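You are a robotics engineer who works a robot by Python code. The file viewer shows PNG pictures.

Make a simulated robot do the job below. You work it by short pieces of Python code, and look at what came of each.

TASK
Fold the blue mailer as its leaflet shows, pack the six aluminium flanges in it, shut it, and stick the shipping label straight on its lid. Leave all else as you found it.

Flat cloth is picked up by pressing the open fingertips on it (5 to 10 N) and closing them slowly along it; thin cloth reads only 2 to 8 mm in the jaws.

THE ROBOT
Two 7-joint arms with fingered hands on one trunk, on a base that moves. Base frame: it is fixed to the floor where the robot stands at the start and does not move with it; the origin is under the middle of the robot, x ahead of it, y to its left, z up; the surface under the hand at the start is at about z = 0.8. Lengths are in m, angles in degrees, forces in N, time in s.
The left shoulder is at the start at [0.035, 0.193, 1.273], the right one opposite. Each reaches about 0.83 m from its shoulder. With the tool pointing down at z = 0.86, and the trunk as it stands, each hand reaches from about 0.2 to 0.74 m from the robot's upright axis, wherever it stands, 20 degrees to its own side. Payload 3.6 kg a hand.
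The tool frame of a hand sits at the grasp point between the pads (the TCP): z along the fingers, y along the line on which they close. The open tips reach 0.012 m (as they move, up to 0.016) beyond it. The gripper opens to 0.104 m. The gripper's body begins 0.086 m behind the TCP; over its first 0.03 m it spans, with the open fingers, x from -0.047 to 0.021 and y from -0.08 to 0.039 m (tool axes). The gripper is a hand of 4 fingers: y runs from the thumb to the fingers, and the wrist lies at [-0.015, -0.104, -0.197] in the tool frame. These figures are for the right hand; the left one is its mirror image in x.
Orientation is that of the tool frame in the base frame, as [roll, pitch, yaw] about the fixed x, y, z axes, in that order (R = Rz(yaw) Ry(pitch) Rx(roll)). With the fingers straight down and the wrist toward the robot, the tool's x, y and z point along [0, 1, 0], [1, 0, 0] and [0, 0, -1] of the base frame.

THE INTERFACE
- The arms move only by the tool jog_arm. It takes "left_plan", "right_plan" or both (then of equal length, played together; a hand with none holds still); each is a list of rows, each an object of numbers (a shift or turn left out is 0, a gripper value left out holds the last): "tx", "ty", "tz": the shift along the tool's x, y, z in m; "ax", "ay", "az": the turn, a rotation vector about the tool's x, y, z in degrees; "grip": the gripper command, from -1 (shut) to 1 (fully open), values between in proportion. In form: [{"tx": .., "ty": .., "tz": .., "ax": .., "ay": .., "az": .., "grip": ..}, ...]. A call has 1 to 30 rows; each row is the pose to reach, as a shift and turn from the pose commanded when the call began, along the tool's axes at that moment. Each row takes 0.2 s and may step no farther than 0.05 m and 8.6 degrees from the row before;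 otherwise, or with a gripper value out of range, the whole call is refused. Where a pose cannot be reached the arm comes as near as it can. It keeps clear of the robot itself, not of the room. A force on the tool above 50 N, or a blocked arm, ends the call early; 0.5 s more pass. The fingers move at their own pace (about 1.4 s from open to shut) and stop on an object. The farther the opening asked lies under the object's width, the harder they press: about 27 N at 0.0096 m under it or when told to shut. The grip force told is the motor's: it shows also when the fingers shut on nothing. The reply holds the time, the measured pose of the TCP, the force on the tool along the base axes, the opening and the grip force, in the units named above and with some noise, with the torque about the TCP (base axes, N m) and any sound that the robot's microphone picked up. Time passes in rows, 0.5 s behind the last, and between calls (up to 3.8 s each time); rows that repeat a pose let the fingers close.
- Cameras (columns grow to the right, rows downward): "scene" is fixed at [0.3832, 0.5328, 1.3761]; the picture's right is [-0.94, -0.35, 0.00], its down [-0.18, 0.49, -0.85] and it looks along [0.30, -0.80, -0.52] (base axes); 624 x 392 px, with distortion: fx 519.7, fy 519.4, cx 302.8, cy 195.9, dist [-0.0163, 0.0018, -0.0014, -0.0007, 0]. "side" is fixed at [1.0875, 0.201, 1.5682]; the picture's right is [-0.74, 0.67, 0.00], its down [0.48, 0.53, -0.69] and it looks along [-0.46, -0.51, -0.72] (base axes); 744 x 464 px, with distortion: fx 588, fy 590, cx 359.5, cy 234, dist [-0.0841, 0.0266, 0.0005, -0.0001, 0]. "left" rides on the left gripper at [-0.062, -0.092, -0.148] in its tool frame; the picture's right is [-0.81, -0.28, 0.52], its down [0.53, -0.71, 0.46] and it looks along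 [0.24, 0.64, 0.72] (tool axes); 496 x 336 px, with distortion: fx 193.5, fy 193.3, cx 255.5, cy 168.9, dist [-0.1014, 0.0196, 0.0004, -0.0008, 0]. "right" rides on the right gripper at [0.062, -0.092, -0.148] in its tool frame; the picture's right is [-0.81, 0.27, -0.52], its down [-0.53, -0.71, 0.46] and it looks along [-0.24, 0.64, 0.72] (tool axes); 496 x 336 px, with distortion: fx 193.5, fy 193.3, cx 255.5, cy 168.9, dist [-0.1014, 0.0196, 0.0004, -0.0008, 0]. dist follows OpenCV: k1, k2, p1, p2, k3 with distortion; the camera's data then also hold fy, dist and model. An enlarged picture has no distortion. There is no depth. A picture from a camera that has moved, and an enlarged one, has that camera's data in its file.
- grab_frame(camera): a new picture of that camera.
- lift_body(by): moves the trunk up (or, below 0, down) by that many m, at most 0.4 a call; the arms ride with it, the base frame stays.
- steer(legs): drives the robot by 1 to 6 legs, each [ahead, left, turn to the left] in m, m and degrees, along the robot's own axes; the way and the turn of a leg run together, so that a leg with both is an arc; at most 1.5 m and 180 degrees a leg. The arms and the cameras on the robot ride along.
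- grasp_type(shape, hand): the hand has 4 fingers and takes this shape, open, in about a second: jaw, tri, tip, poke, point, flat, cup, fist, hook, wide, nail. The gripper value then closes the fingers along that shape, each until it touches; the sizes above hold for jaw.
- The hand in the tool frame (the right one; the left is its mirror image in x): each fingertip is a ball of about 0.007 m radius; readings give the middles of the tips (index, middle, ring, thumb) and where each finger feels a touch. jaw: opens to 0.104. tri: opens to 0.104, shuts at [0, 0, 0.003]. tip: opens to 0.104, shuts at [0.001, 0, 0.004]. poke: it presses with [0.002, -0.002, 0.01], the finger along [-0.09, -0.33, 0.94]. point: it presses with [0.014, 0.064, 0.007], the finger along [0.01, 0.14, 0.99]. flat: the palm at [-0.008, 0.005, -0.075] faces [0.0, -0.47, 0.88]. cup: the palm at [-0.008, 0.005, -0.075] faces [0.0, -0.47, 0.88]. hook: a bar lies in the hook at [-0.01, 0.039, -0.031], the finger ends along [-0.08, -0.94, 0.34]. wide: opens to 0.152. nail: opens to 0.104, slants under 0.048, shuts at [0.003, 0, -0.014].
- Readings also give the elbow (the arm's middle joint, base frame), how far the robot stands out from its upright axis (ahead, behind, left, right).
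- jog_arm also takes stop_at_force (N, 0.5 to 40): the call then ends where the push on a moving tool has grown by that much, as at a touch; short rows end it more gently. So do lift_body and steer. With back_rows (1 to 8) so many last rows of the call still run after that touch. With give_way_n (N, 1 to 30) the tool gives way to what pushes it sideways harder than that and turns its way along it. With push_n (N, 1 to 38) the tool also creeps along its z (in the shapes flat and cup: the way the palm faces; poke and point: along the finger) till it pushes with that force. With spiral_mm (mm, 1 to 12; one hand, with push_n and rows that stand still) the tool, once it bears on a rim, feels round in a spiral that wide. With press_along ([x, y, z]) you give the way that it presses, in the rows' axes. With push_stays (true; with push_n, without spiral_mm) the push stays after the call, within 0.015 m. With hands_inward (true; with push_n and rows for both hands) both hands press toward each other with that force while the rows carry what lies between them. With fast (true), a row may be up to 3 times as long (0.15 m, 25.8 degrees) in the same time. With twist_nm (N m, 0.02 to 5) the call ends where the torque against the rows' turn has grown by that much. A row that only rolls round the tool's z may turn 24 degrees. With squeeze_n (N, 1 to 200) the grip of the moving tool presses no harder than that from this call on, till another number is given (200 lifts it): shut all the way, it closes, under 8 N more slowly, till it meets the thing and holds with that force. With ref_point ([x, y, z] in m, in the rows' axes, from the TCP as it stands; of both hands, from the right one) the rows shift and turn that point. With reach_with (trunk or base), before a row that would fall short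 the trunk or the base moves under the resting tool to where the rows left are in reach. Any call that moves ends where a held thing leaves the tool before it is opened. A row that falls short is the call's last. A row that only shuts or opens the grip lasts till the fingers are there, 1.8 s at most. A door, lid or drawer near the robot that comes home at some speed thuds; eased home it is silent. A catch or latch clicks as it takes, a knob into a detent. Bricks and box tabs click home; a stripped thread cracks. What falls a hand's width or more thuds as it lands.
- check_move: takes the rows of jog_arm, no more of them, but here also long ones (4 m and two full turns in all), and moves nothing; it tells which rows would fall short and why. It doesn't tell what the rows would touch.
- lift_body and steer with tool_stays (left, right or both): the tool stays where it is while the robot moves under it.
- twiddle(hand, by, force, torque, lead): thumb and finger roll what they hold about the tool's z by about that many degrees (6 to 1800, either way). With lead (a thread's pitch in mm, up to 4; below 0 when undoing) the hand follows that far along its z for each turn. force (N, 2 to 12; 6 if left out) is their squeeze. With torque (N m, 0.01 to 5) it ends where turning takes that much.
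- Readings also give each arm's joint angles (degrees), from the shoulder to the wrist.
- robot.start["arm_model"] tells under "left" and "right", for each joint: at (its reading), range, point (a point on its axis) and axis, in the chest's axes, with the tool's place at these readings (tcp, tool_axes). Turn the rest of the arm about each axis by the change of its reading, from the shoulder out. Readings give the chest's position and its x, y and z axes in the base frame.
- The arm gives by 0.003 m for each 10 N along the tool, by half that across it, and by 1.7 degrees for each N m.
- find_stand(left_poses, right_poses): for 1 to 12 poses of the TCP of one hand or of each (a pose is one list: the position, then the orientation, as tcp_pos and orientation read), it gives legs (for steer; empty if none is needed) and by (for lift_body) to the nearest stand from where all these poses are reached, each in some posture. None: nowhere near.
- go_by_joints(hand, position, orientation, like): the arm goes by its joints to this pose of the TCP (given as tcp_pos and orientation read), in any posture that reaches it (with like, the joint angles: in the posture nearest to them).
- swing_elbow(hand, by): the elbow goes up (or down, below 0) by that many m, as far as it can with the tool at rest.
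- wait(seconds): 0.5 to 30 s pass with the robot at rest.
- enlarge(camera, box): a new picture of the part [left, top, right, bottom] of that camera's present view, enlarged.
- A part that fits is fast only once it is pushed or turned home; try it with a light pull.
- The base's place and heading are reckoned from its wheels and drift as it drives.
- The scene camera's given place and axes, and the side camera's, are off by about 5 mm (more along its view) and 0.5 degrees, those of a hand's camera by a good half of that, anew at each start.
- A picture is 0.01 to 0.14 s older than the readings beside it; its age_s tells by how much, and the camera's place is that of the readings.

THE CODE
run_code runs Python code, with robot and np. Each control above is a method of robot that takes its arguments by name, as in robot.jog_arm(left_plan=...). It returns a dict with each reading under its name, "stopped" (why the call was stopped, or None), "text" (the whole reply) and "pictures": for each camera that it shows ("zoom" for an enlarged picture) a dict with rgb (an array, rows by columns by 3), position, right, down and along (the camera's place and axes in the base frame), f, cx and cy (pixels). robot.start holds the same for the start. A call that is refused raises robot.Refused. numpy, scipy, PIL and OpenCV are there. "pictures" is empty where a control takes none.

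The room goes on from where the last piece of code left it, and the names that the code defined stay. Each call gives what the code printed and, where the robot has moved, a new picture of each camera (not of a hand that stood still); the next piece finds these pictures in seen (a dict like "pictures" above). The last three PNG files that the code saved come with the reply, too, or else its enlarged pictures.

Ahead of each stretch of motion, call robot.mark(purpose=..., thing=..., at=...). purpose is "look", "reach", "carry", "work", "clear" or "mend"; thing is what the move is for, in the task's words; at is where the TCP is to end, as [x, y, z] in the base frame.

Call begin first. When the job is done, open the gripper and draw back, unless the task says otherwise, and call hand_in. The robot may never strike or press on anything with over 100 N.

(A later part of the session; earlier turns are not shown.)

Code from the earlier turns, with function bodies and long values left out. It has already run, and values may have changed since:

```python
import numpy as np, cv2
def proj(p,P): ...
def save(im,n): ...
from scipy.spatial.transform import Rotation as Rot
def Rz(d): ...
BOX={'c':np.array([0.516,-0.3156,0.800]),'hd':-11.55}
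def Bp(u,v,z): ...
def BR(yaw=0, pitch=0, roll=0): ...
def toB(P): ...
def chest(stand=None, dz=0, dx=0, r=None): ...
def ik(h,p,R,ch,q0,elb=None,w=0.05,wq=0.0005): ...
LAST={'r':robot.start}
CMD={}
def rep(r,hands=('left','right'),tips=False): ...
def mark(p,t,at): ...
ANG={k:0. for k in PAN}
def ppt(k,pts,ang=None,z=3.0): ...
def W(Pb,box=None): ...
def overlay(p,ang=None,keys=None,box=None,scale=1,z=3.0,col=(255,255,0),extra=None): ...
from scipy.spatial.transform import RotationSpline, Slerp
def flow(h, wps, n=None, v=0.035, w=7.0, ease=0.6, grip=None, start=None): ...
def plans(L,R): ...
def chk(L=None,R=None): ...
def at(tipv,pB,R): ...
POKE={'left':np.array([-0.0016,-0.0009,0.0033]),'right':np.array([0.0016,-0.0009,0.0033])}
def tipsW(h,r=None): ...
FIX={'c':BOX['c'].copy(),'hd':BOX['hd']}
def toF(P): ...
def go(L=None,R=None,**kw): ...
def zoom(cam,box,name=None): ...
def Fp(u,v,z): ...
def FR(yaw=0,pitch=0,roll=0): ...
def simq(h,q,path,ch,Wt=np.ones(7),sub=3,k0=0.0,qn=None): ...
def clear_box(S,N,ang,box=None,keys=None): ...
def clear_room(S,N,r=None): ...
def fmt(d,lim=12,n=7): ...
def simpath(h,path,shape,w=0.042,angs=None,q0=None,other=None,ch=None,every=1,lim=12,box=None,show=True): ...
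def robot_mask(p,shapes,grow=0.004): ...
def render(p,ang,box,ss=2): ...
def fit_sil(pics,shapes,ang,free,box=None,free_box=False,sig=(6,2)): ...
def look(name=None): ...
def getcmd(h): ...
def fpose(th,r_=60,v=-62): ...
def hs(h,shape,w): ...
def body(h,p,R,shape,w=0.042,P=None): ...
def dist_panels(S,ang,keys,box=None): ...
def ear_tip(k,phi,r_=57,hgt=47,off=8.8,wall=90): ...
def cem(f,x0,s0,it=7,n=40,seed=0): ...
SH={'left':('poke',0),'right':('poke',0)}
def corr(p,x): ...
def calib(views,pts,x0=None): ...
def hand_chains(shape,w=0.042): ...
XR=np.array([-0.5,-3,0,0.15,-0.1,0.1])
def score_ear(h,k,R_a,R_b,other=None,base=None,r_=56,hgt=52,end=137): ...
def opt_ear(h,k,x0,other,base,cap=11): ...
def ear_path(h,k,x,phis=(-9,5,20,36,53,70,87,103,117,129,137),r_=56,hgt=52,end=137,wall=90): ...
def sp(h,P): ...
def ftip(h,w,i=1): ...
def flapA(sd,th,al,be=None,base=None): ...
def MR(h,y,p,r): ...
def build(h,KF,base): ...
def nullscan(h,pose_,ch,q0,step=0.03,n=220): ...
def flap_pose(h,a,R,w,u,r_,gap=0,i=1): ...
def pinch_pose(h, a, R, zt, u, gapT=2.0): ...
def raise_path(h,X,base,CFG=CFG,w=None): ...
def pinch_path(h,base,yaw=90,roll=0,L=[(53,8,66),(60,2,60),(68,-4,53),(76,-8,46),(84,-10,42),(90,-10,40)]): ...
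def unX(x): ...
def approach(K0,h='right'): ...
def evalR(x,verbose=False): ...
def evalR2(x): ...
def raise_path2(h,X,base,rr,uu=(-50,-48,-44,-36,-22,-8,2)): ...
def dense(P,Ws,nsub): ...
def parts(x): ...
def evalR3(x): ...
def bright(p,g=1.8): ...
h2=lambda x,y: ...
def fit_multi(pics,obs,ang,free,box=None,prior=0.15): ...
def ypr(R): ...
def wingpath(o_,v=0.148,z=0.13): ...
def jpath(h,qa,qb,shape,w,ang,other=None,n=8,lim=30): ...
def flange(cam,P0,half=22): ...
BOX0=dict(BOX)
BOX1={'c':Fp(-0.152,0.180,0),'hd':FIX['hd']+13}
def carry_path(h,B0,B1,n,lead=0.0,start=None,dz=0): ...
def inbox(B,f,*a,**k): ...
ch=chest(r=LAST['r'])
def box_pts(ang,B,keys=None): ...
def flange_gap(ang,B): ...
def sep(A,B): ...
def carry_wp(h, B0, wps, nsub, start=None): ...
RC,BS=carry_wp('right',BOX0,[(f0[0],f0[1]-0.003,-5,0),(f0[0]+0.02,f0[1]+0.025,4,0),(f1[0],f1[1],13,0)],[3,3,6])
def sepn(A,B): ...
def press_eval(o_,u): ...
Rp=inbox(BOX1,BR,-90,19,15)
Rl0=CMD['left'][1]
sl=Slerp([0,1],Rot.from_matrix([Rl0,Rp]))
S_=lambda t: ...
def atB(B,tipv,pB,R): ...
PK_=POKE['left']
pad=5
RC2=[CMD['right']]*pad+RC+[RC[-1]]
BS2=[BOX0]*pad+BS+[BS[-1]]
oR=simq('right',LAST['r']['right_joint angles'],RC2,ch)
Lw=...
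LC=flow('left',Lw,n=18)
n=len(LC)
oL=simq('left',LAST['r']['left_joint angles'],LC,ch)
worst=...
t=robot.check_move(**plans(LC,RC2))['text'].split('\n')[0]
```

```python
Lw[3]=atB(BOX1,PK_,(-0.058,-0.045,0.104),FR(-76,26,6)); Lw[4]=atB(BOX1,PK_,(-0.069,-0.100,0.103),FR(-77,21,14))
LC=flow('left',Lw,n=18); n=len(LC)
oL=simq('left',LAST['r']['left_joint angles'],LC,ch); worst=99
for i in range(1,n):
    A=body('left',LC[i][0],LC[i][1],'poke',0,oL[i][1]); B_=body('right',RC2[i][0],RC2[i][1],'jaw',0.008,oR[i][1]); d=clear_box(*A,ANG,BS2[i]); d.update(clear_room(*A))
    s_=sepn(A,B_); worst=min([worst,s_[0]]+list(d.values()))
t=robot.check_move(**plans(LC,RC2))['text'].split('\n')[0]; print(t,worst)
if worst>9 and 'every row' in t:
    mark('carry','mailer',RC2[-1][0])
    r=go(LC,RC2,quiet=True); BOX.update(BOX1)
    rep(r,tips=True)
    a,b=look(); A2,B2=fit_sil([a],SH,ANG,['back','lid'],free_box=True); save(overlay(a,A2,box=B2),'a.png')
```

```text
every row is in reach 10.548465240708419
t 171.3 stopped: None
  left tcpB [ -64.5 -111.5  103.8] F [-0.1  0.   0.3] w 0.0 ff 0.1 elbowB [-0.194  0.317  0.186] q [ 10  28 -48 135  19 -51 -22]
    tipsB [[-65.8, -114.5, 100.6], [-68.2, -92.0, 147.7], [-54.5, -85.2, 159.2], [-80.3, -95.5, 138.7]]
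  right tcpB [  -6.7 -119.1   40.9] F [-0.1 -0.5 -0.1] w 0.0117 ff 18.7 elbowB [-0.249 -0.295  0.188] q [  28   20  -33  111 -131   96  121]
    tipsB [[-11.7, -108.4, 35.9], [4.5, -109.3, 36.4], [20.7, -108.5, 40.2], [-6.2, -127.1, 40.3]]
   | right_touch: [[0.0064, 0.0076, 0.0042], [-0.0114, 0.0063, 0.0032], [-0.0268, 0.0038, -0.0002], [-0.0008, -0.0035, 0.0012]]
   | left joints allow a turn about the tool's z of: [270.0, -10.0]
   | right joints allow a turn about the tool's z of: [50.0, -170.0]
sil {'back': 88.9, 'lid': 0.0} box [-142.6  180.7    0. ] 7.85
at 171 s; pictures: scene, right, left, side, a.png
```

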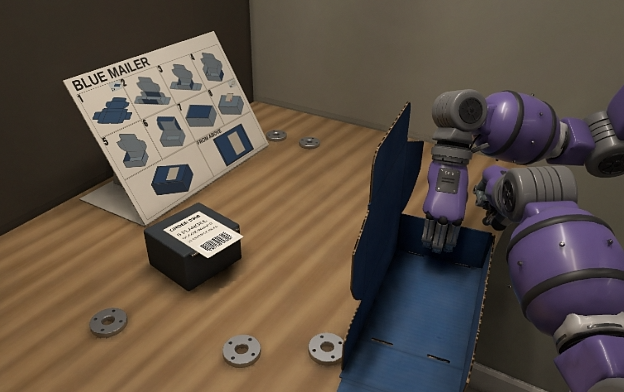

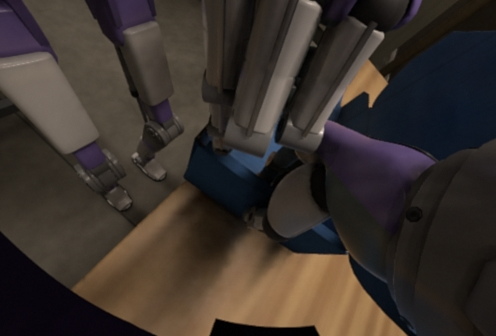

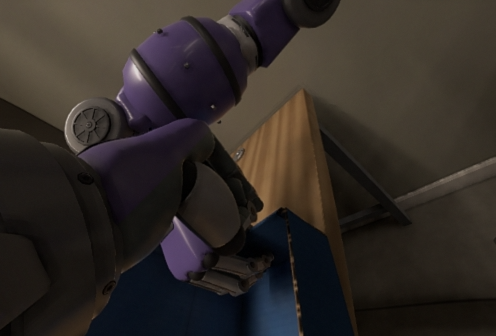

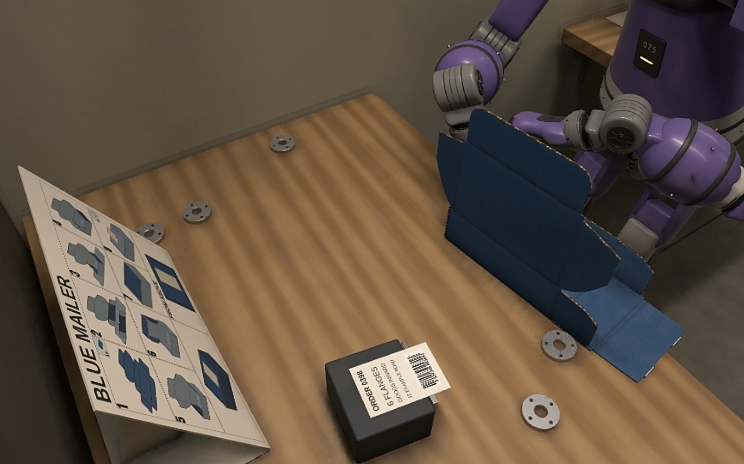

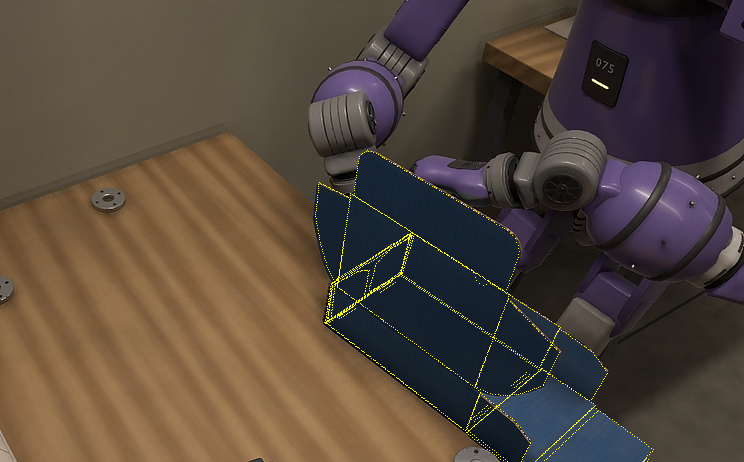

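```python
BOX.update(B2); T=toB(tipsW('right'))*1000; print(T.round(1)); dv=(T[0,1]+T[3,1])/2+115.3; print('dv',dv)
BOX['c']=BOX['c']+Rz(BOX['hd'])@np.array([0,dv/1000,0]); print((toB(tipsW('left'))*1000).round(1))
Zl=zoom('left',[225,175,325,275]); Zs=zoom('scene',[410,190,530,290])
save(overlay(bright(Zl,2.4),keys=['base','front','sideR','spR','inR'],scale=2,z=0,extra=tipsW('left')[:1]),'a.png')
save(overlay(bright(Zs,2.2),keys=['base','front','sideR','spR','inR'],scale=2,z=0,extra=np.vstack([tipsW('left')[:1],tipsW('right')])),'b.png')
Z=zoom('side',[420,200,720,400]); save(overlay(Z),'c.png')
```

```text
[[ -11.4 -108.4   35.9]
 [   4.8 -107.8   36.4]
 [  20.9 -105.6   40.2]
 [  -4.2 -126.6   40.3]]
dv -2.182862048521045
[[ -64.7 -117.2  100.6]
 [ -69.1  -95.   147.7]
 [ -56.   -87.   159.2]
 [ -80.8  -99.6  138.7]]
at 171 s; pictures: a.png, b.png, c.png
```

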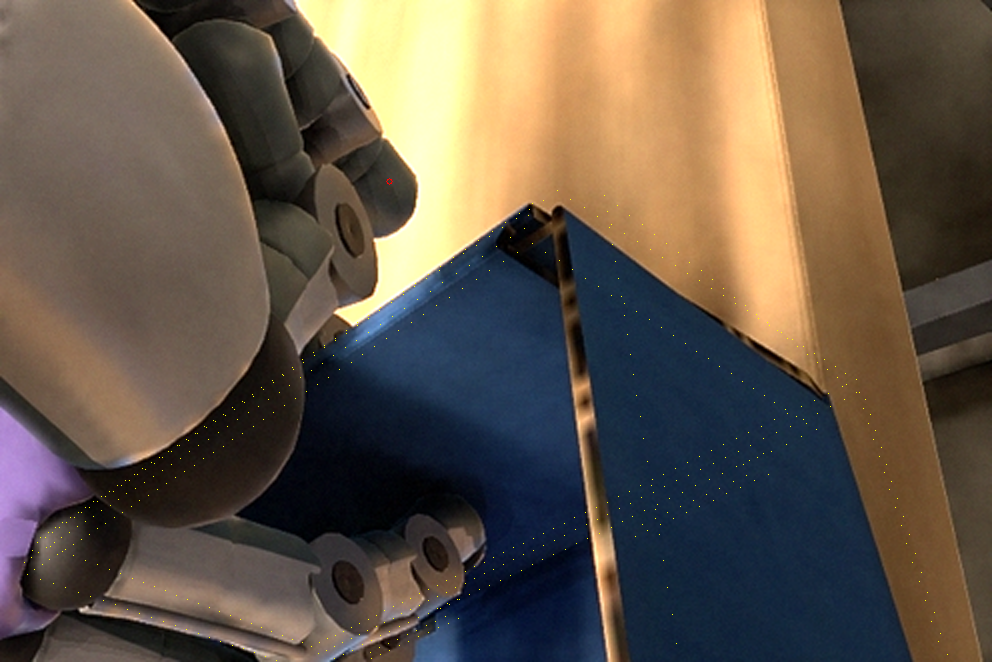

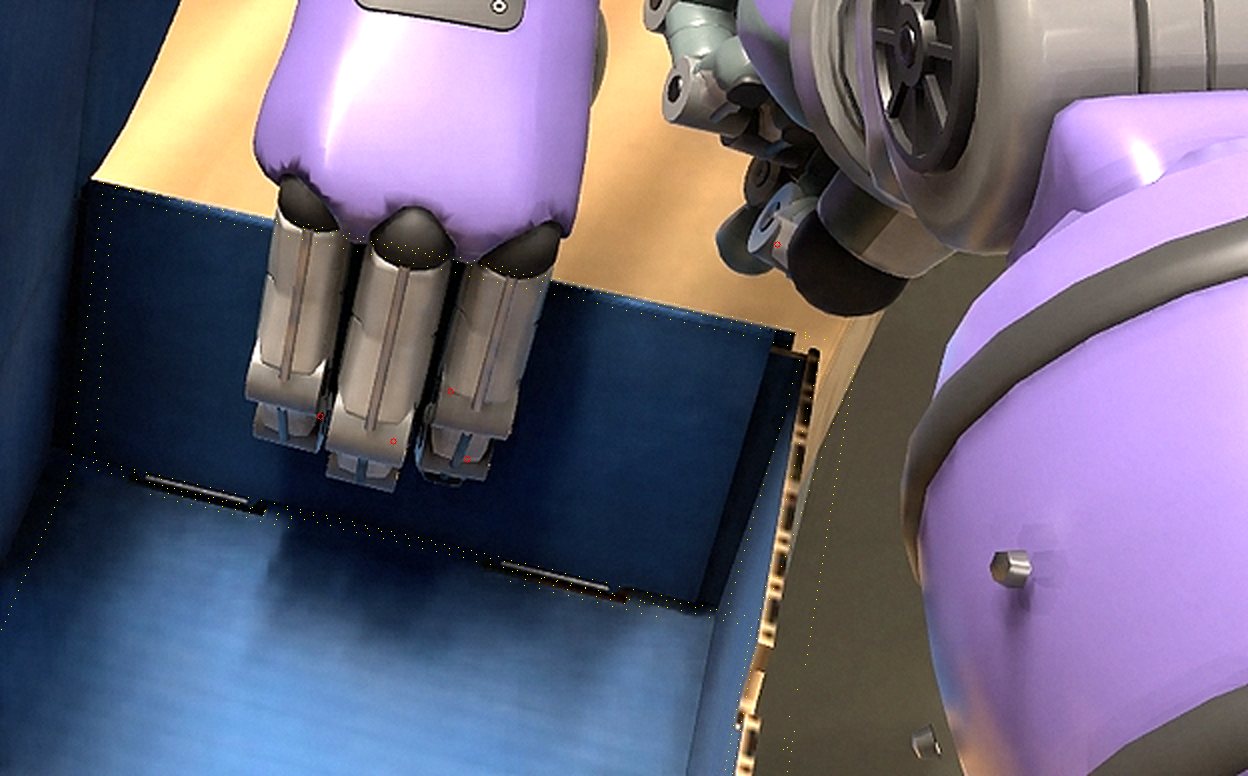

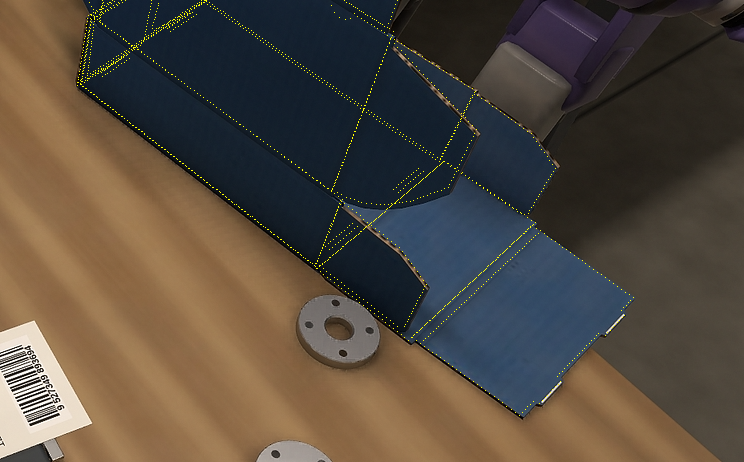

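```python
tl=tipsW('left')[0]; uv=proj(Zl,tl[None])[0]; print('tip px',(uv+0.5)*2-0.5,Zl['f'],np.linalg.norm(tl-Zl['position']))
im=cv2.resize(bright(Zl,2.4)['rgb'],None,fx=2,fy=2,interpolation=cv2.INTER_CUBIC)
rad=Zl['f']*2*0.007/np.linalg.norm(tl-Zl['position']); cv2.circle(im,tuple(((uv+0.5)*2).astype(int)),int(rad),(255,0,0),1)
for k,v_ in (('inR',-201.5),('sideR',-195)):
    P=W(ppt(k,[(u,v_,1.5) for u in np.linspace(-74,0,12)])); 
    for q in (proj(Zl,P)+0.5)*2: cv2.circle(im,(int(q[0]),int(q[1])),2,(255,255,0) if k=='inR' else (0,255,0),-1)
save(im,'a.png')
Zr=corr(zoom('right',[175,110,285,200]),XR); im=cv2.resize(bright(Zr,2.4)['rgb'],None,fx=2,fy=2,interpolation=cv2.INTER_CUBIC)
uv=proj(Zr,tl[None])[0]; rad=Zr['f']*2*0.007/np.linalg.norm(tl-Zr['position']); cv2.circle(im,tuple(((uv+0.5)*2).astype(int)),int(rad),(255,0,0),1)
for k,v_ in (('inR',-201.5),('sideR',-195)):
    P=W(ppt(k,[(u,v_,1.5) for u in np.linspace(-74,0,12)])); 
    for q in (proj(Zr,P)+0.5)*2: cv2.circle(im,(int(q[0]),int(q[1])),2,(255,255,0) if k=='inR' else (0,255,0),-1)
save(im,'b.png')
```

```text
tip px [389.58   181.2876] 610.2 0.1872508009051223
at 171 s; pictures: a.png, b.png
```

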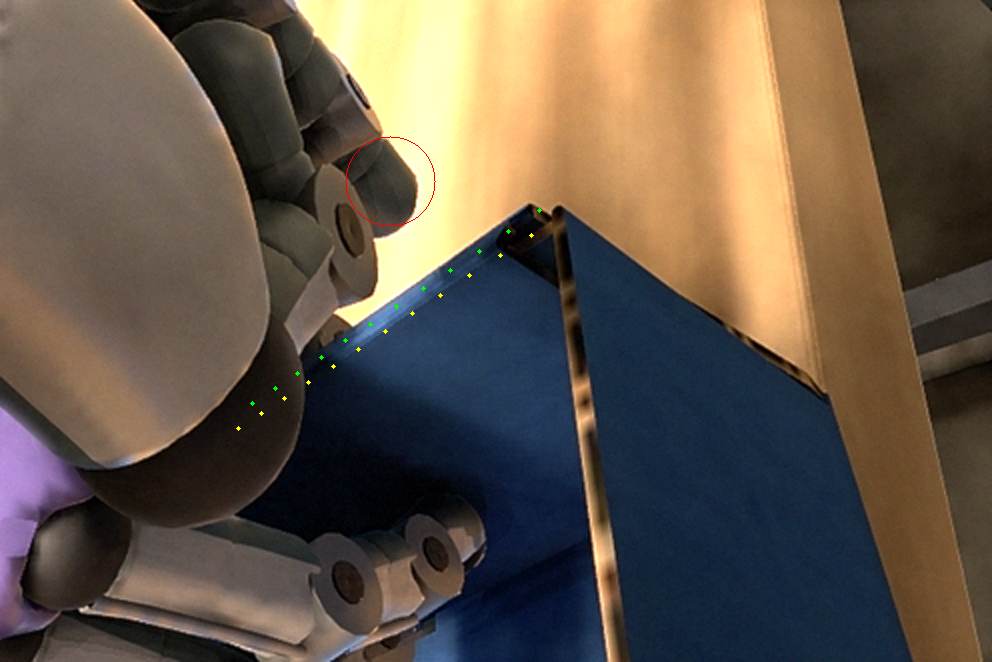

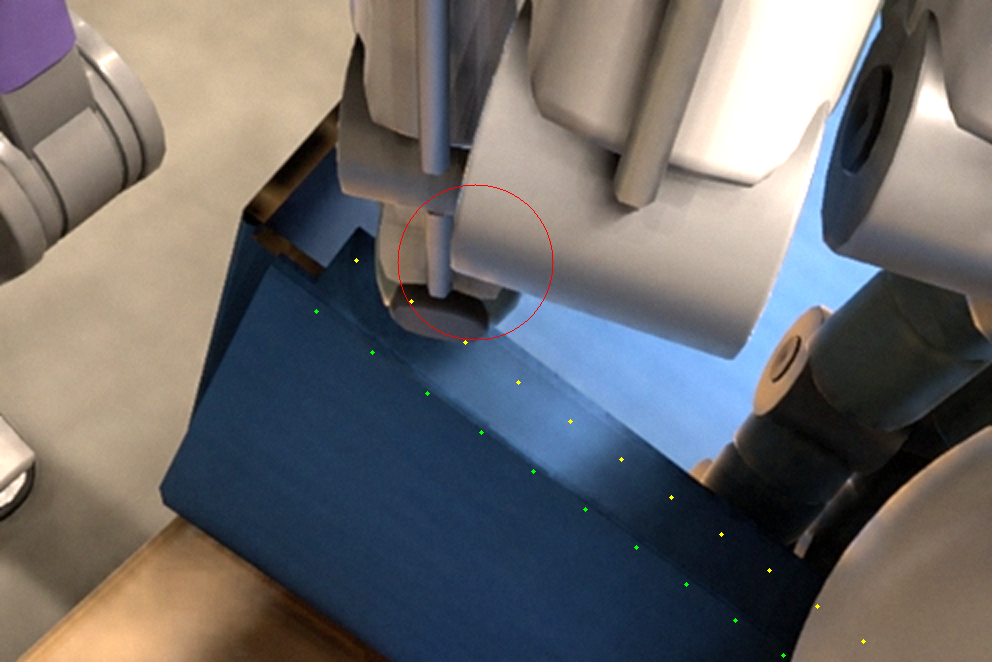

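```python
pc,Rc=CMD['left']; d=Bp(-0.0615,-0.1127,0.0935)-tipsW('left')[0]
Lp=[(pc+d*np.array([0.7,0.7,0.4]),Rc),(pc+d,Rc)]
mark('work','mailer right inner panel',Lp[-1][0])
r=go(Lp,[(CMD['right'][0],CMD['right'][1],-1)]*2,squeeze_n=9)
dn=[float(x) for x in Rc.T@np.array([0,0,-1.])]
r=go(L=[CMD['left']]*6,push_n=20,push_stays=True,press_along=dn); rep(r,['right'],True)
Zs=zoom('scene',[410,215,510,285]); save(cv2.resize(bright(Zs,2.4)['rgb'],None,fx=2,fy=2),'a.png')
Zl=zoom('left',[225,175,325,275]); save(cv2.resize(bright(Zl,2.4)['rgb'],None,fx=2,fy=2),'b.png')
```

```text
t 172.2 stopped: None
  left tcpB [ -59.3 -111.9   94.2] F [-0.2 -0.4  0.1] w 0.0 ff 0.0 elbowB [-0.229  0.304  0.187] q [ 10  29 -48 134  20 -49 -22]
    tipsB [[-60.4, -115.0, 91.0], [-64.8, -92.8, 138.1], [-51.7, -84.8, 149.6], [-76.4, -97.4, 129.1]]
  right tcpB [  -5.5 -116.7   40.8] F [-0.1 -0.  -0.2] w 0.0096 ff 9.8 elbowB [-0.231 -0.313  0.188] q [  28   20  -33  111 -131   96  121]
    tipsB [[-12.5, -105.4, 34.5], [4.7, -106.0, 36.3], [21.6, -103.8, 39.0], [-4.4, -125.3, 40.7]]
   | right_touch: [[0.0064, 0.0069, 0.0048], [-0.0101, 0.006, 0.0026], [-0.0264, 0.0042, 0.0015], [-0.0009, -0.003, 0.001]]
   | left joints allow a turn about the tool's z of: [270.0, -10.0]
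   | right joints allow a turn about the tool's z of: [50.0, -170.0]
t 173.5 stopped: None
  left tcpB [ -58.2 -113.    87.7] F [ 0.7 -0.1 19.7] w 0.0 ff 0.0 elbowB [-0.234  0.305  0.189] q [ 10  29 -48 132  20 -46 -23]
    tipsB [[-59.2, -116.1, 84.6], [-64.0, -93.5, 131.4], [-51.0, -85.4, 142.9], [-75.6, -98.2, 122.4]]
   | left_mean force: [-0.26, -0.1, 10.74]
   | left_touch: [[-0.0035, -0.0011, 0.0063], -, -, -]
   | right_mean force: [0.79, -0.05, -0.12]
   | right_touch: [[0.0054, 0.0066, 0.0048], [-0.0097, 0.0052, 0.003], [-0.0266, 0.0039, 0.001], [-0.0011, -0.0032, 0.001]]
   | left joints allow a turn about the tool's z of: [190.0, -10.0]
t 173.5 stopped: None
  right tcpB [  -7.  -115.9   42. ] F [ 1.2 -0.8  0.6] w 0.0096 ff 9.0 elbowB [-0.231 -0.313  0.188] q [  28   20  -33  111 -131   96  121]
    tipsB [[-14.0, -104.6, 35.7], [3.2, -105.1, 37.5], [19.4, -103.3, 40.0], [-6.0, -124.5, 41.9]]
   | left_mean force: [-0.26, -0.1, 10.74]
   | left_touch: [[-0.0035, -0.0011, 0.0063], -, -, -]
   | right_mean force: [0.79, -0.05, -0.12]
   | right_touch: [[0.0054, 0.0066, 0.0048], [-0.0097, 0.0052, 0.003], [-0.0266, 0.0039, 0.001], [-0.0011, -0.0032, 0.001]]
   | left joints allow a turn about the tool's z of: [190.0, -10.0]
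at 174 s; pictures: scene, left, side, a.png, b.png
```

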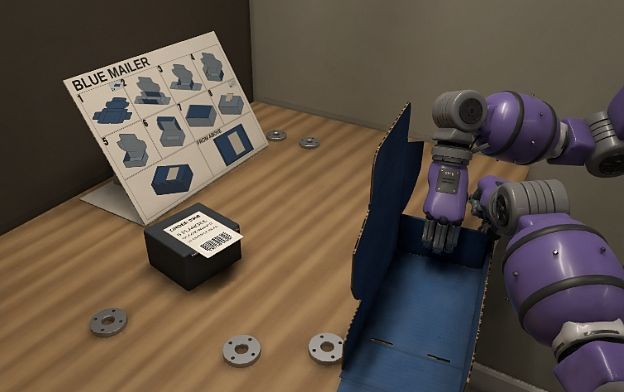

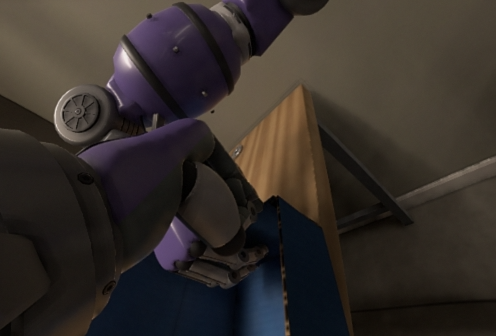

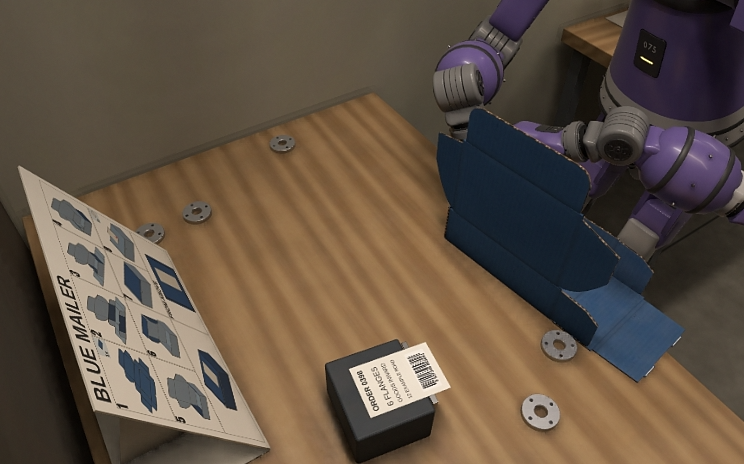

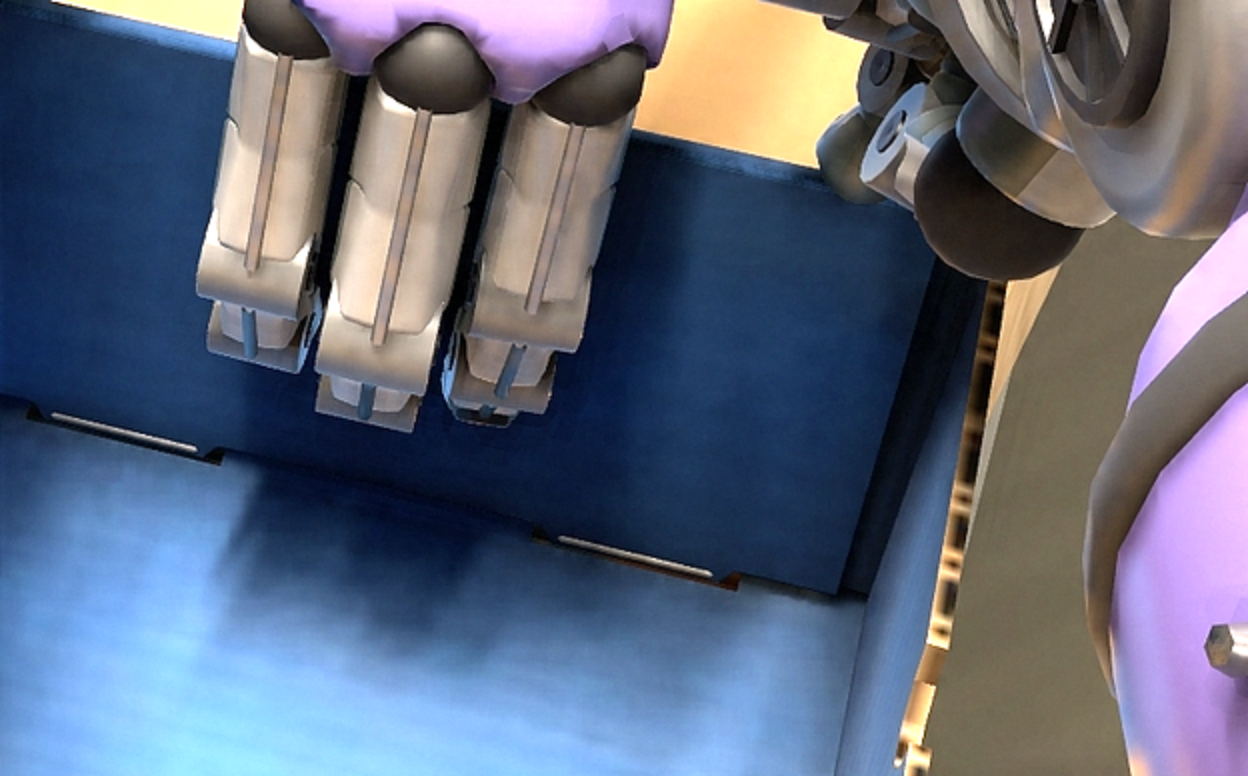

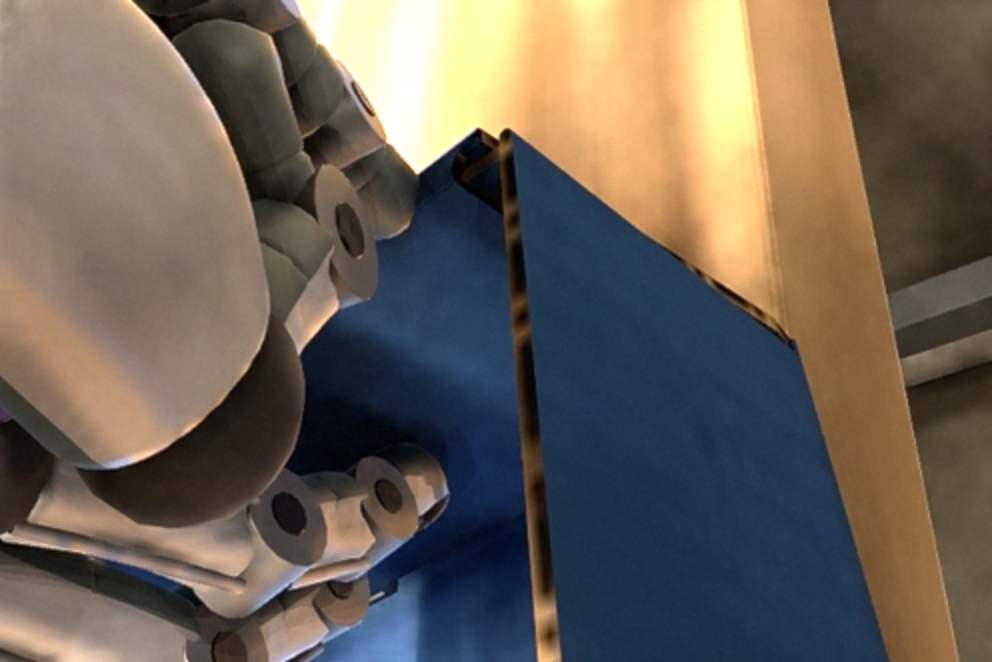

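```python
print([l for l in r['text'].split('\n') if not l.startswith(('left_','right_','chest'))])
Za=zoom('scene',[448,258,478,278]); save(cv2.resize(bright(Za,2.8)['rgb'],None,fx=2,fy=2,interpolation=cv2.INTER_CUBIC),'a.png')
Zb=zoom('left',[258,185,288,210]); save(cv2.resize(bright(Zb,3.5)['rgb'],None,fx=2,fy=2,interpolation=cv2.INTER_CUBIC),'b.png')
Zc=zoom('scene',[400,245,430,265]); save(cv2.resize(bright(Zc,3.2)['rgb'],None,fx=2,fy=2,interpolation=cv2.INTER_CUBIC),'c.png')
print(Za['f'],Zb['f'])
```

```text
['t: 173.5', "left joints allow a turn about the tool's z of: [190.0, -10.0]", 'trunk travel left (down, up): [-0.495, 0.041]', 'robot x, y, heading: [0.1046, -0.1186, -11.8]', 'stands out: [0.401, 0.26, 0.4, 0.357]']
7978.6 2522.6
at 175 s; pictures: a.png, b.png, c.png
```

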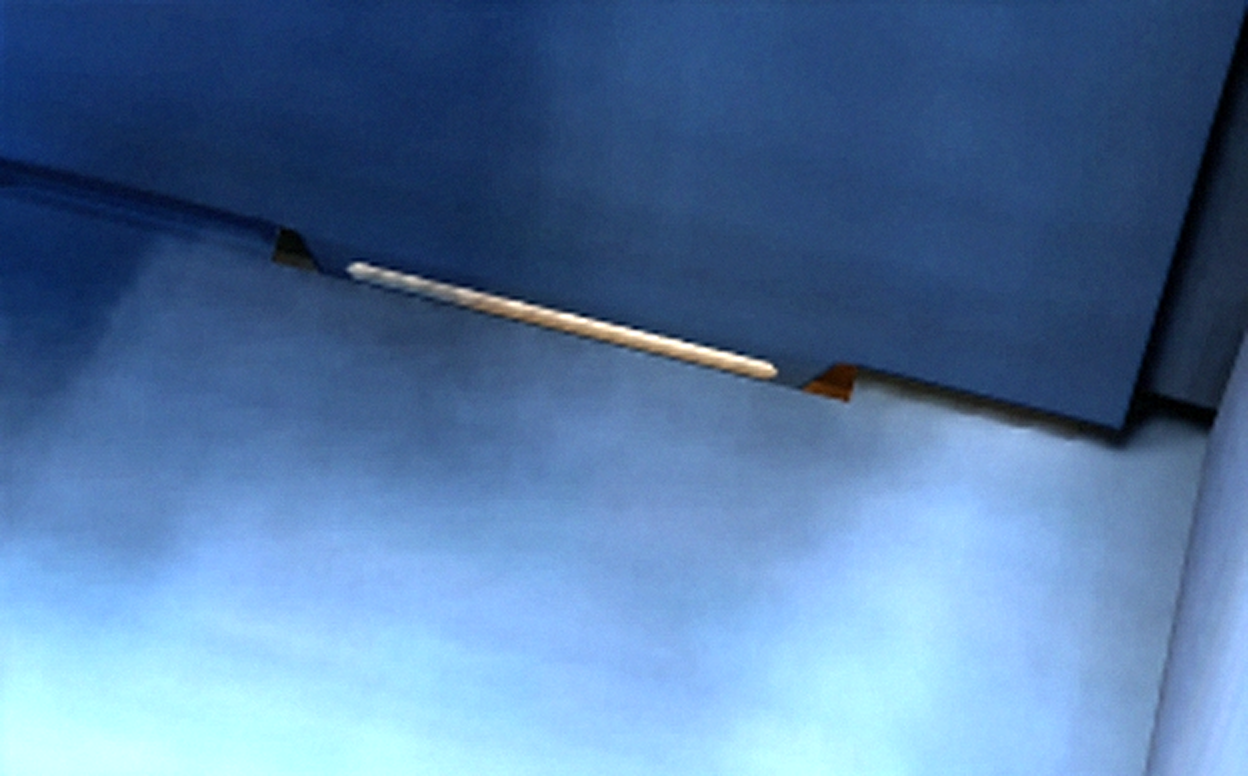

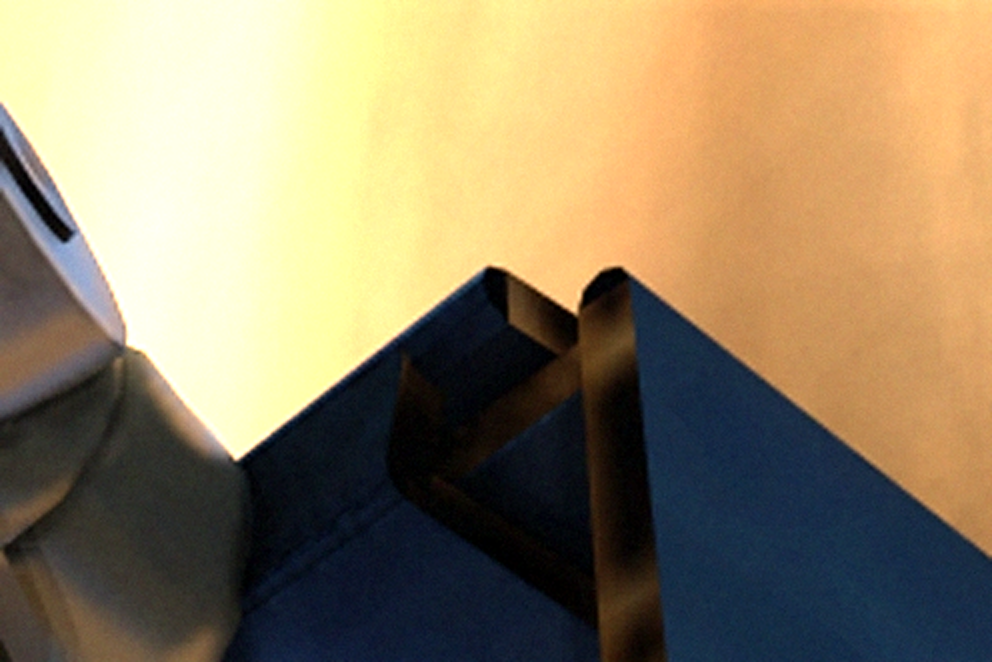

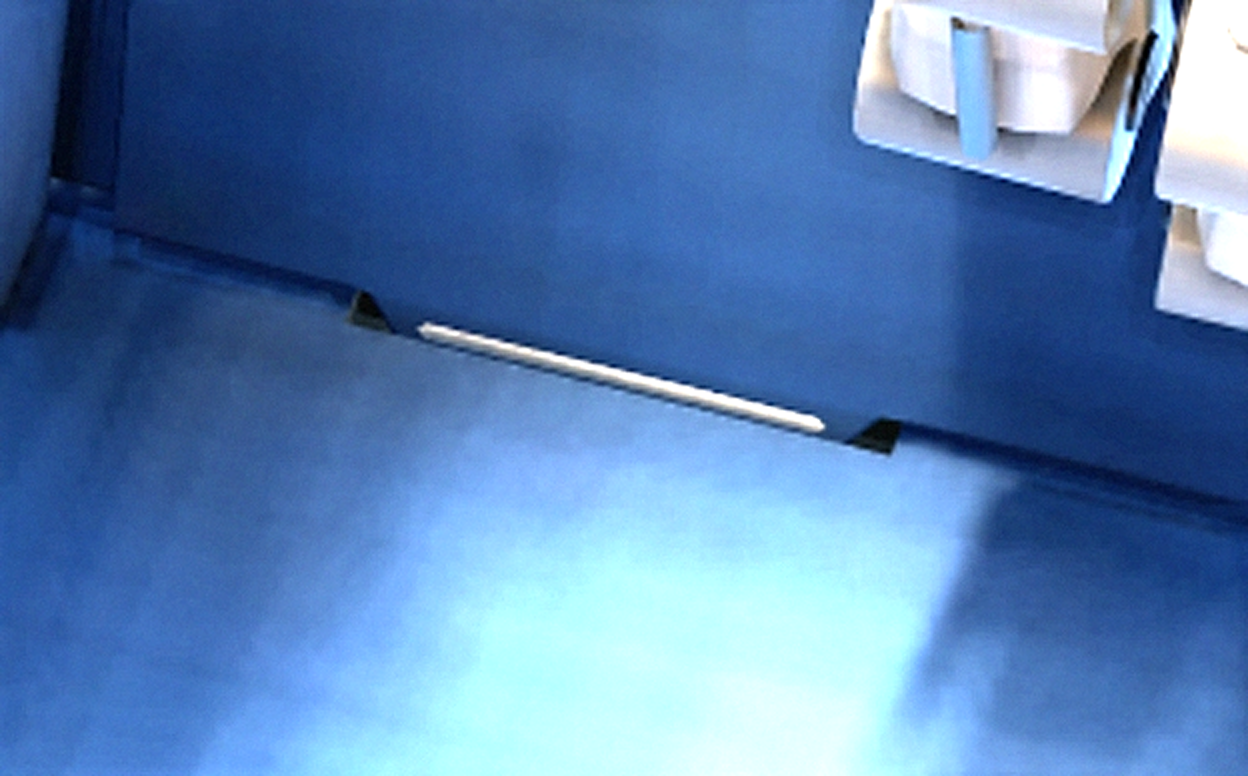

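```python
r=robot.wait(seconds=0.5); rep(r,tips=True); print([k for k in r if 'sound' in k or 'heard' in k]); print(r['text'][-600:])
Za=zoom('scene',[448,258,478,278]); save(cv2.resize(bright(Za,2.8)['rgb'],None,fx=1.3,fy=1.3,interpolation=cv2.INTER_CUBIC),'a.png')
```

```text
t 175.0 stopped: None
  left tcpB [ -58.7 -112.9   85.7] F [ 0.1 -0.5 18.8] w 0.0 ff 0.1 elbowB [-0.229  0.304  0.186] q [ 10  29 -48 132  20 -46 -23]
    tipsB [[-59.7, -116.0, 82.6], [-64.4, -93.3, 129.3], [-51.5, -85.2, 140.8], [-76.0, -98.0, 120.4]]
  right tcpB [  -7.1 -115.9   42. ] F [ 0.8 -0.1 -0.9] w 0.0096 ff 9.3 elbowB [-0.231 -0.313  0.188] q [  28   20  -33  111 -131   96  121]
    tipsB [[-14.1, -104.6, 35.6], [4.2, -105.0, 36.7], [19.3, -103.3, 40.0], [-6.1, -124.5, 41.9]]
   | left_mean force: [0.81, -0.59, 18.57]
   | left_touch: [[-0.0029, -0.0008, 0.0068], -, -, -]
   | right_mean force: [0.82, -0.1, -0.79]
   | right_touch: [[0.0059, 0.0081, 0.005], [-0.0099, 0.0054, 0.0037], [-0.0262, 0.0033, 0.0016], [-0.0004, -0.003, 0.0007]]
[]
0.006, 0.0128, 0.0042], [-0.0122, 0.0107, 0.0035], [-0.0274, 0.0105, 0.0001], [-0.0003, -0.0085, 0.0016]]
right_touch: [[0.0059, 0.0081, 0.005], [-0.0099, 0.0054, 0.0037], [-0.0262, 0.0033, 0.0016], [-0.0004, -0.003, 0.0007]]
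right_joint angles: [28.4, 20.4, -33.2, 111.0, -130.6, 95.9, 120.7]
right_elbow: [0.1696, -0.4208, 0.9876]
trunk travel left (down, up): [-0.495, 0.041]
robot x, y, heading: [0.1046, -0.1185, -11.8]
stands out: [0.401, 0.26, 0.401, 0.357]
chest position: [0.1201, -0.1199, 1.2783]
chest axes: [[0.9408, -0.1944, -0.2778], [0.2023, 0.9793, -0.0001], [0.272, -0.0561, 0.9606]]
at 175 s; pictures: scene, side, a.png
```

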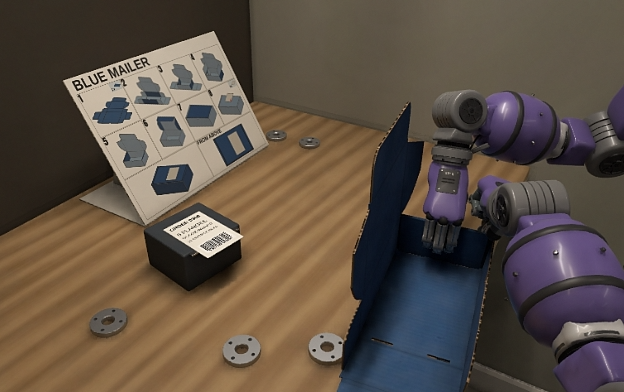

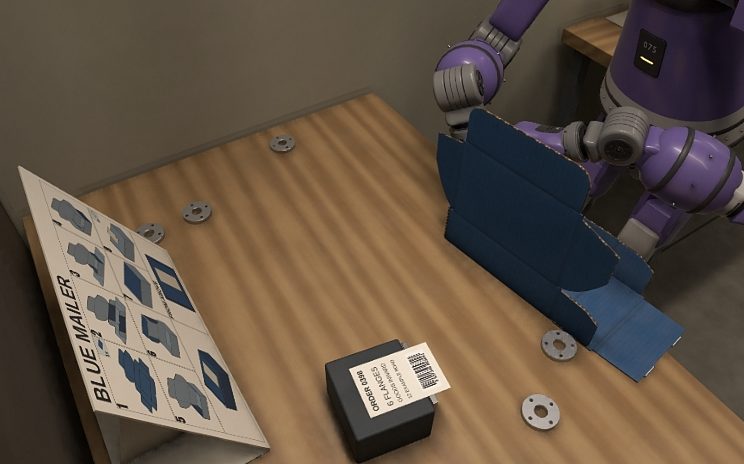

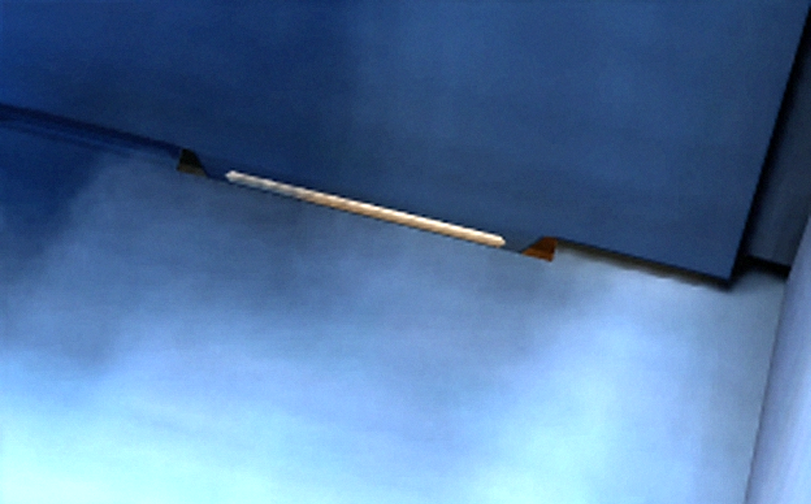

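```python
print(getcmd('left')); pc,Rc=CMD['left']; ev_=Rz(BOX['hd'])@np.array([0,1.,0])
Lp=[(pc+ev_*0.001,Rc),(pc+ev_*0.002,Rc)]+[(pc+ev_*0.002,Rc)]*4
r=go(L=Lp,push_n=30,press_along=dn)
Za=zoom('scene',[448,258,478,278]); save(cv2.resize(bright(Za,2.8)['rgb'],None,fx=1.3,fy=1.3,interpolation=cv2.INTER_CUBIC),'a.png')
Zb=zoom('left',[258,185,288,210]); save(cv2.resize(bright(Zb,3.5)['rgb'],None,fx=1.5,fy=1.5,interpolation=cv2.INTER_CUBIC),'b.png')
```

```text
[-0.4149  2.4055 -9.7873]
t 176.5 stopped: None
  left tcpB [ -59.  -111.3   85.1] F [-1.2 -0.3 27.6] w 0.0 ff 0.1 elbowB [-0.232  0.312  0.193] q [ 10  30 -48 131  20 -45 -23]
    tipsB [[-59.9, -115.6, 81.5], [-64.9, -91.3, 128.5], [-52.0, -83.1, 140.0], [-76.5, -96.1, 119.6]]
   | left_mean force: [-0.85, -0.27, 29.12]
   | left_touch: [[-0.0022, 0.002, 0.0069], -, -, -]
   | right_mean force: [2.07, -0.38, -0.77]
   | right_touch: [[0.0065, 0.0069, 0.0048], [-0.0112, 0.006, 0.0032], [-0.0269, 0.0043, 0.0011], [0.0006, -0.0041, 0.002]]
   | left joints allow a turn about the tool's z of: [190.0, -10.0]
at 177 s; pictures: scene, side, a.png, b.png
```

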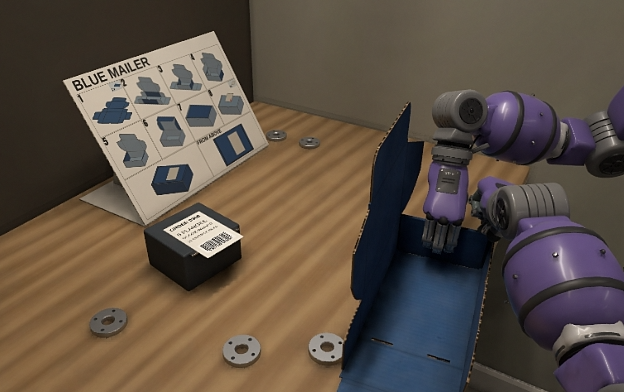

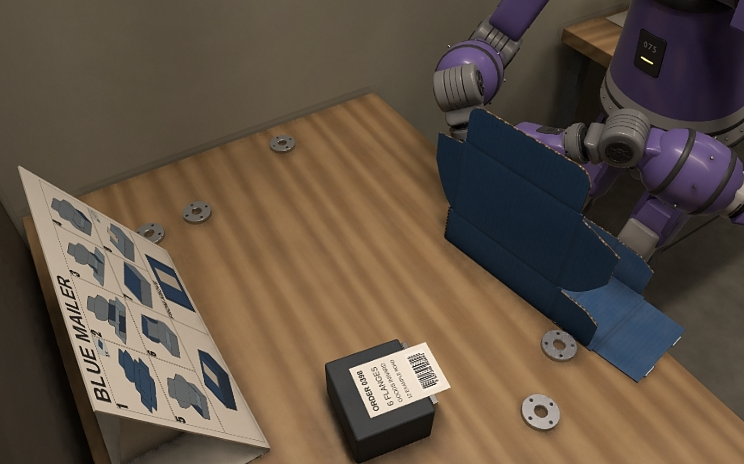

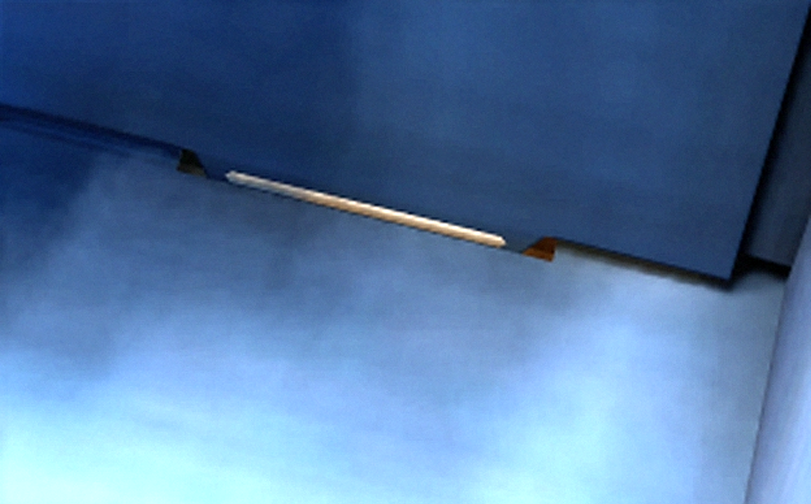

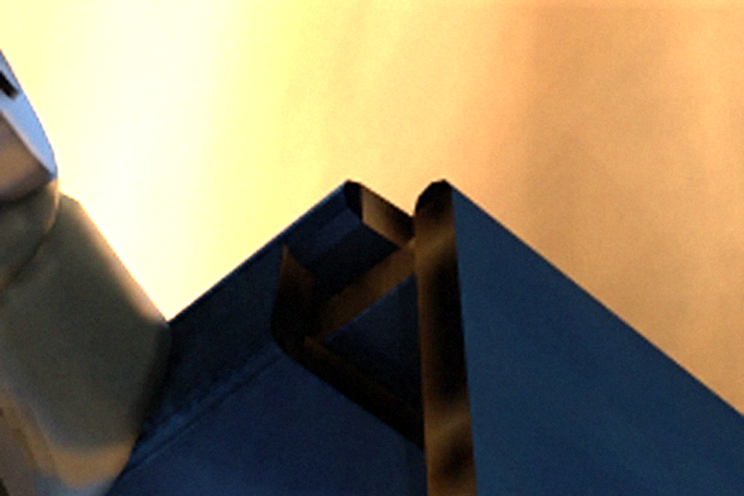

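```python
ANG.update(spR=90,inR=90,sideR=90,back=89,front=85); print(getcmd('left'),getcmd('right'))
BOX0=dict(BOX); BOX1={'c':Fp(-0.166,0.183,0),'hd':FIX['hd']+13}
ch=chest(r=LAST['r'])
def ear_path2(h,k,x,phis=(-12,3,19,36,53,70,87,103,117,129,138),end=137,wall=90):
    sl=Slerp([0,1],Rot.from_matrix([BR(*x[:3]),BR(*x[3:])]))
    return [at(POKE[h],ear_tip(k,ph,np.interp(ph,[85,138],[53,61]),np.interp(ph,[85,138],[54,48]),wall=wall),sl(np.clip(ph/end,0,1)).as_matrix()) for ph in phis]
def plan_left():
    Rh=BR(75,16,9); ph=at(POKE['right'],(0.024,-0.016,0.0105),Rh)
    q,e1,_,P=ik('right',ph[0],ph[1],ch,LAST['r']['right_joint angles']); SRh=body('right',ph[0],ph[1],'poke',0,P); print('holder',q.round(0),fmt(clear_box(*SRh,dict(ANG,back=91)),15))
    xf=[-8,35,-22,-24,19,-20]; xbl=[3,6,-32,17,16,-33]
    Ef=ear_path2('left','feL',xf); Eb=ear_path2('left','beL',xbl)
    phis=(-12,3,19,36,53,70,87,103,117,129,138)
    q0=ik('left',Ef[0][0],Ef[0][1],ch,[-45,30,10,125,20,10,10])[0]
    o=simpath('left',Ef,'poke',0,angs=[dict(ANG,front=90,feL=max(p,0)) for p in phis],q0=q0,other=SRh,lim=9)
    q0=ik('left',Eb[0][0],Eb[0][1],ch,[-19,34,11,119,52,-34,20])[0]
    o=simpath('left',Eb,'poke',0,angs=[dict(ANG,front=88,back=90,feL=90,beL=max(p,0)) for p in phis],q0=q0,other=SRh,lim=9)
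    return Ef,Eb,ph
Ef,Eb,ph=inbox(BOX1,plan_left)
```

```text
[  0.4007   2.2019 -15.6399] [ 1.2308 -0.3822 -0.2777]
holder [  21.    8.  -26.   95. -119.   80.  117.] wingR/wrist:-20 lid/palm:-7 wingR/flange:-4 lid/ring0:-3 back/ring0:-1 base/index2:1 back/ring1:3
0 [-58  24   0 121  18  30  12] e0 elb [-670  449  366] 
1 [-57  25   1 121  19  27  12] e0 elb [-664  455  361] feL/index2:-1 feL/index1:9
2 [-55  27   2 123  20  22  13] e0 elb [-655  468  356] feL/index2:-1
3 [-53  29   3 125  21  16  14] e0 elb [-645  478  349] feL/index2:-1
4 [-51  31   3 127  22  10  15] e0 elb [-635  486  340] feL/index2:-1
5 [-48  32   2 128  23   4  15] e0 elb [-625  491  330] feL/index2:-1
6 [-45  33   1 130  23  -2  15] e0 elb [-616  492  319] feL/index2:-1
7 [-41  33  -1 131  23  -7  15] e0 elb [-607  492  306] feL/index2:-0 feL/index1:9
8 [-39  32  -3 132  22 -12  15] e0 elb [-601  489  296] feL/index2:-0 feL/thumb3:3 feL/thumb2:3 feL/index1:9
9 [-37  32  -5 133  21 -15  15] e0 elb [-597  485  289] feL/thumb3:-3 feL/thumb2:-3 feL/index2:0 front/thumb2:4 front/thumb1:6 feL/thumb1:7 feL/index1:8
10 [-36  31  -6 133  21 -17  14] e0 elb [-596  481  285] feL/thumb3:-5 feL/thumb2:-5 feL/index2:0 front/thumb2:1 front/thumb1:2 feL/thumb1:4 feL/index1:8
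0 [-21  26  13 124  42 -38  25] e0 elb [-545  465  233] 
1 [-24  26  14 126  42 -37  24] e0 elb [-559  462  240] beL/index2:1
2 [-27  22  15 128  40 -34  24] e0 elb [-578  447  245] beL/index2:1
3 [-30  18  14 130  37 -32  23] e0 elb [-596  427  248] beL/index2:1
4 [-32  14  13 132  33 -30  22] e0 elb [-611  403  251] beL/index2:1
5 [-34   9  11 133  29 -28  21] e0 elb [-621  376  252] beL/index2:0
6 [-34   4   9 133  25 -27  19] e0 elb [-627  347  252] beL/index2:0
7 [-35  -1   7 133  21 -24  18] e0 elb [-629  319  252] beL/index2:-0 feL/thumb3:8 feL/thumb2:8
8 [-34  -6   5 132  18 -23  17] e0 elb [-627  295  251] beL/index2:-0 feL/thumb2:5 feL/thumb1:7
9 [-33  -9   4 131  16 -22  15] e0 elb [-623  276  249] beL/index2:-1 beL/index1:8
10 [-32 -11   3 130  14 -21  15] e0 elb [-617  262  247] beL/index2:-1 beL/index1:6 beL/middle0:8 beL/middle1:8
at 177 s; pictures: scene, side
```

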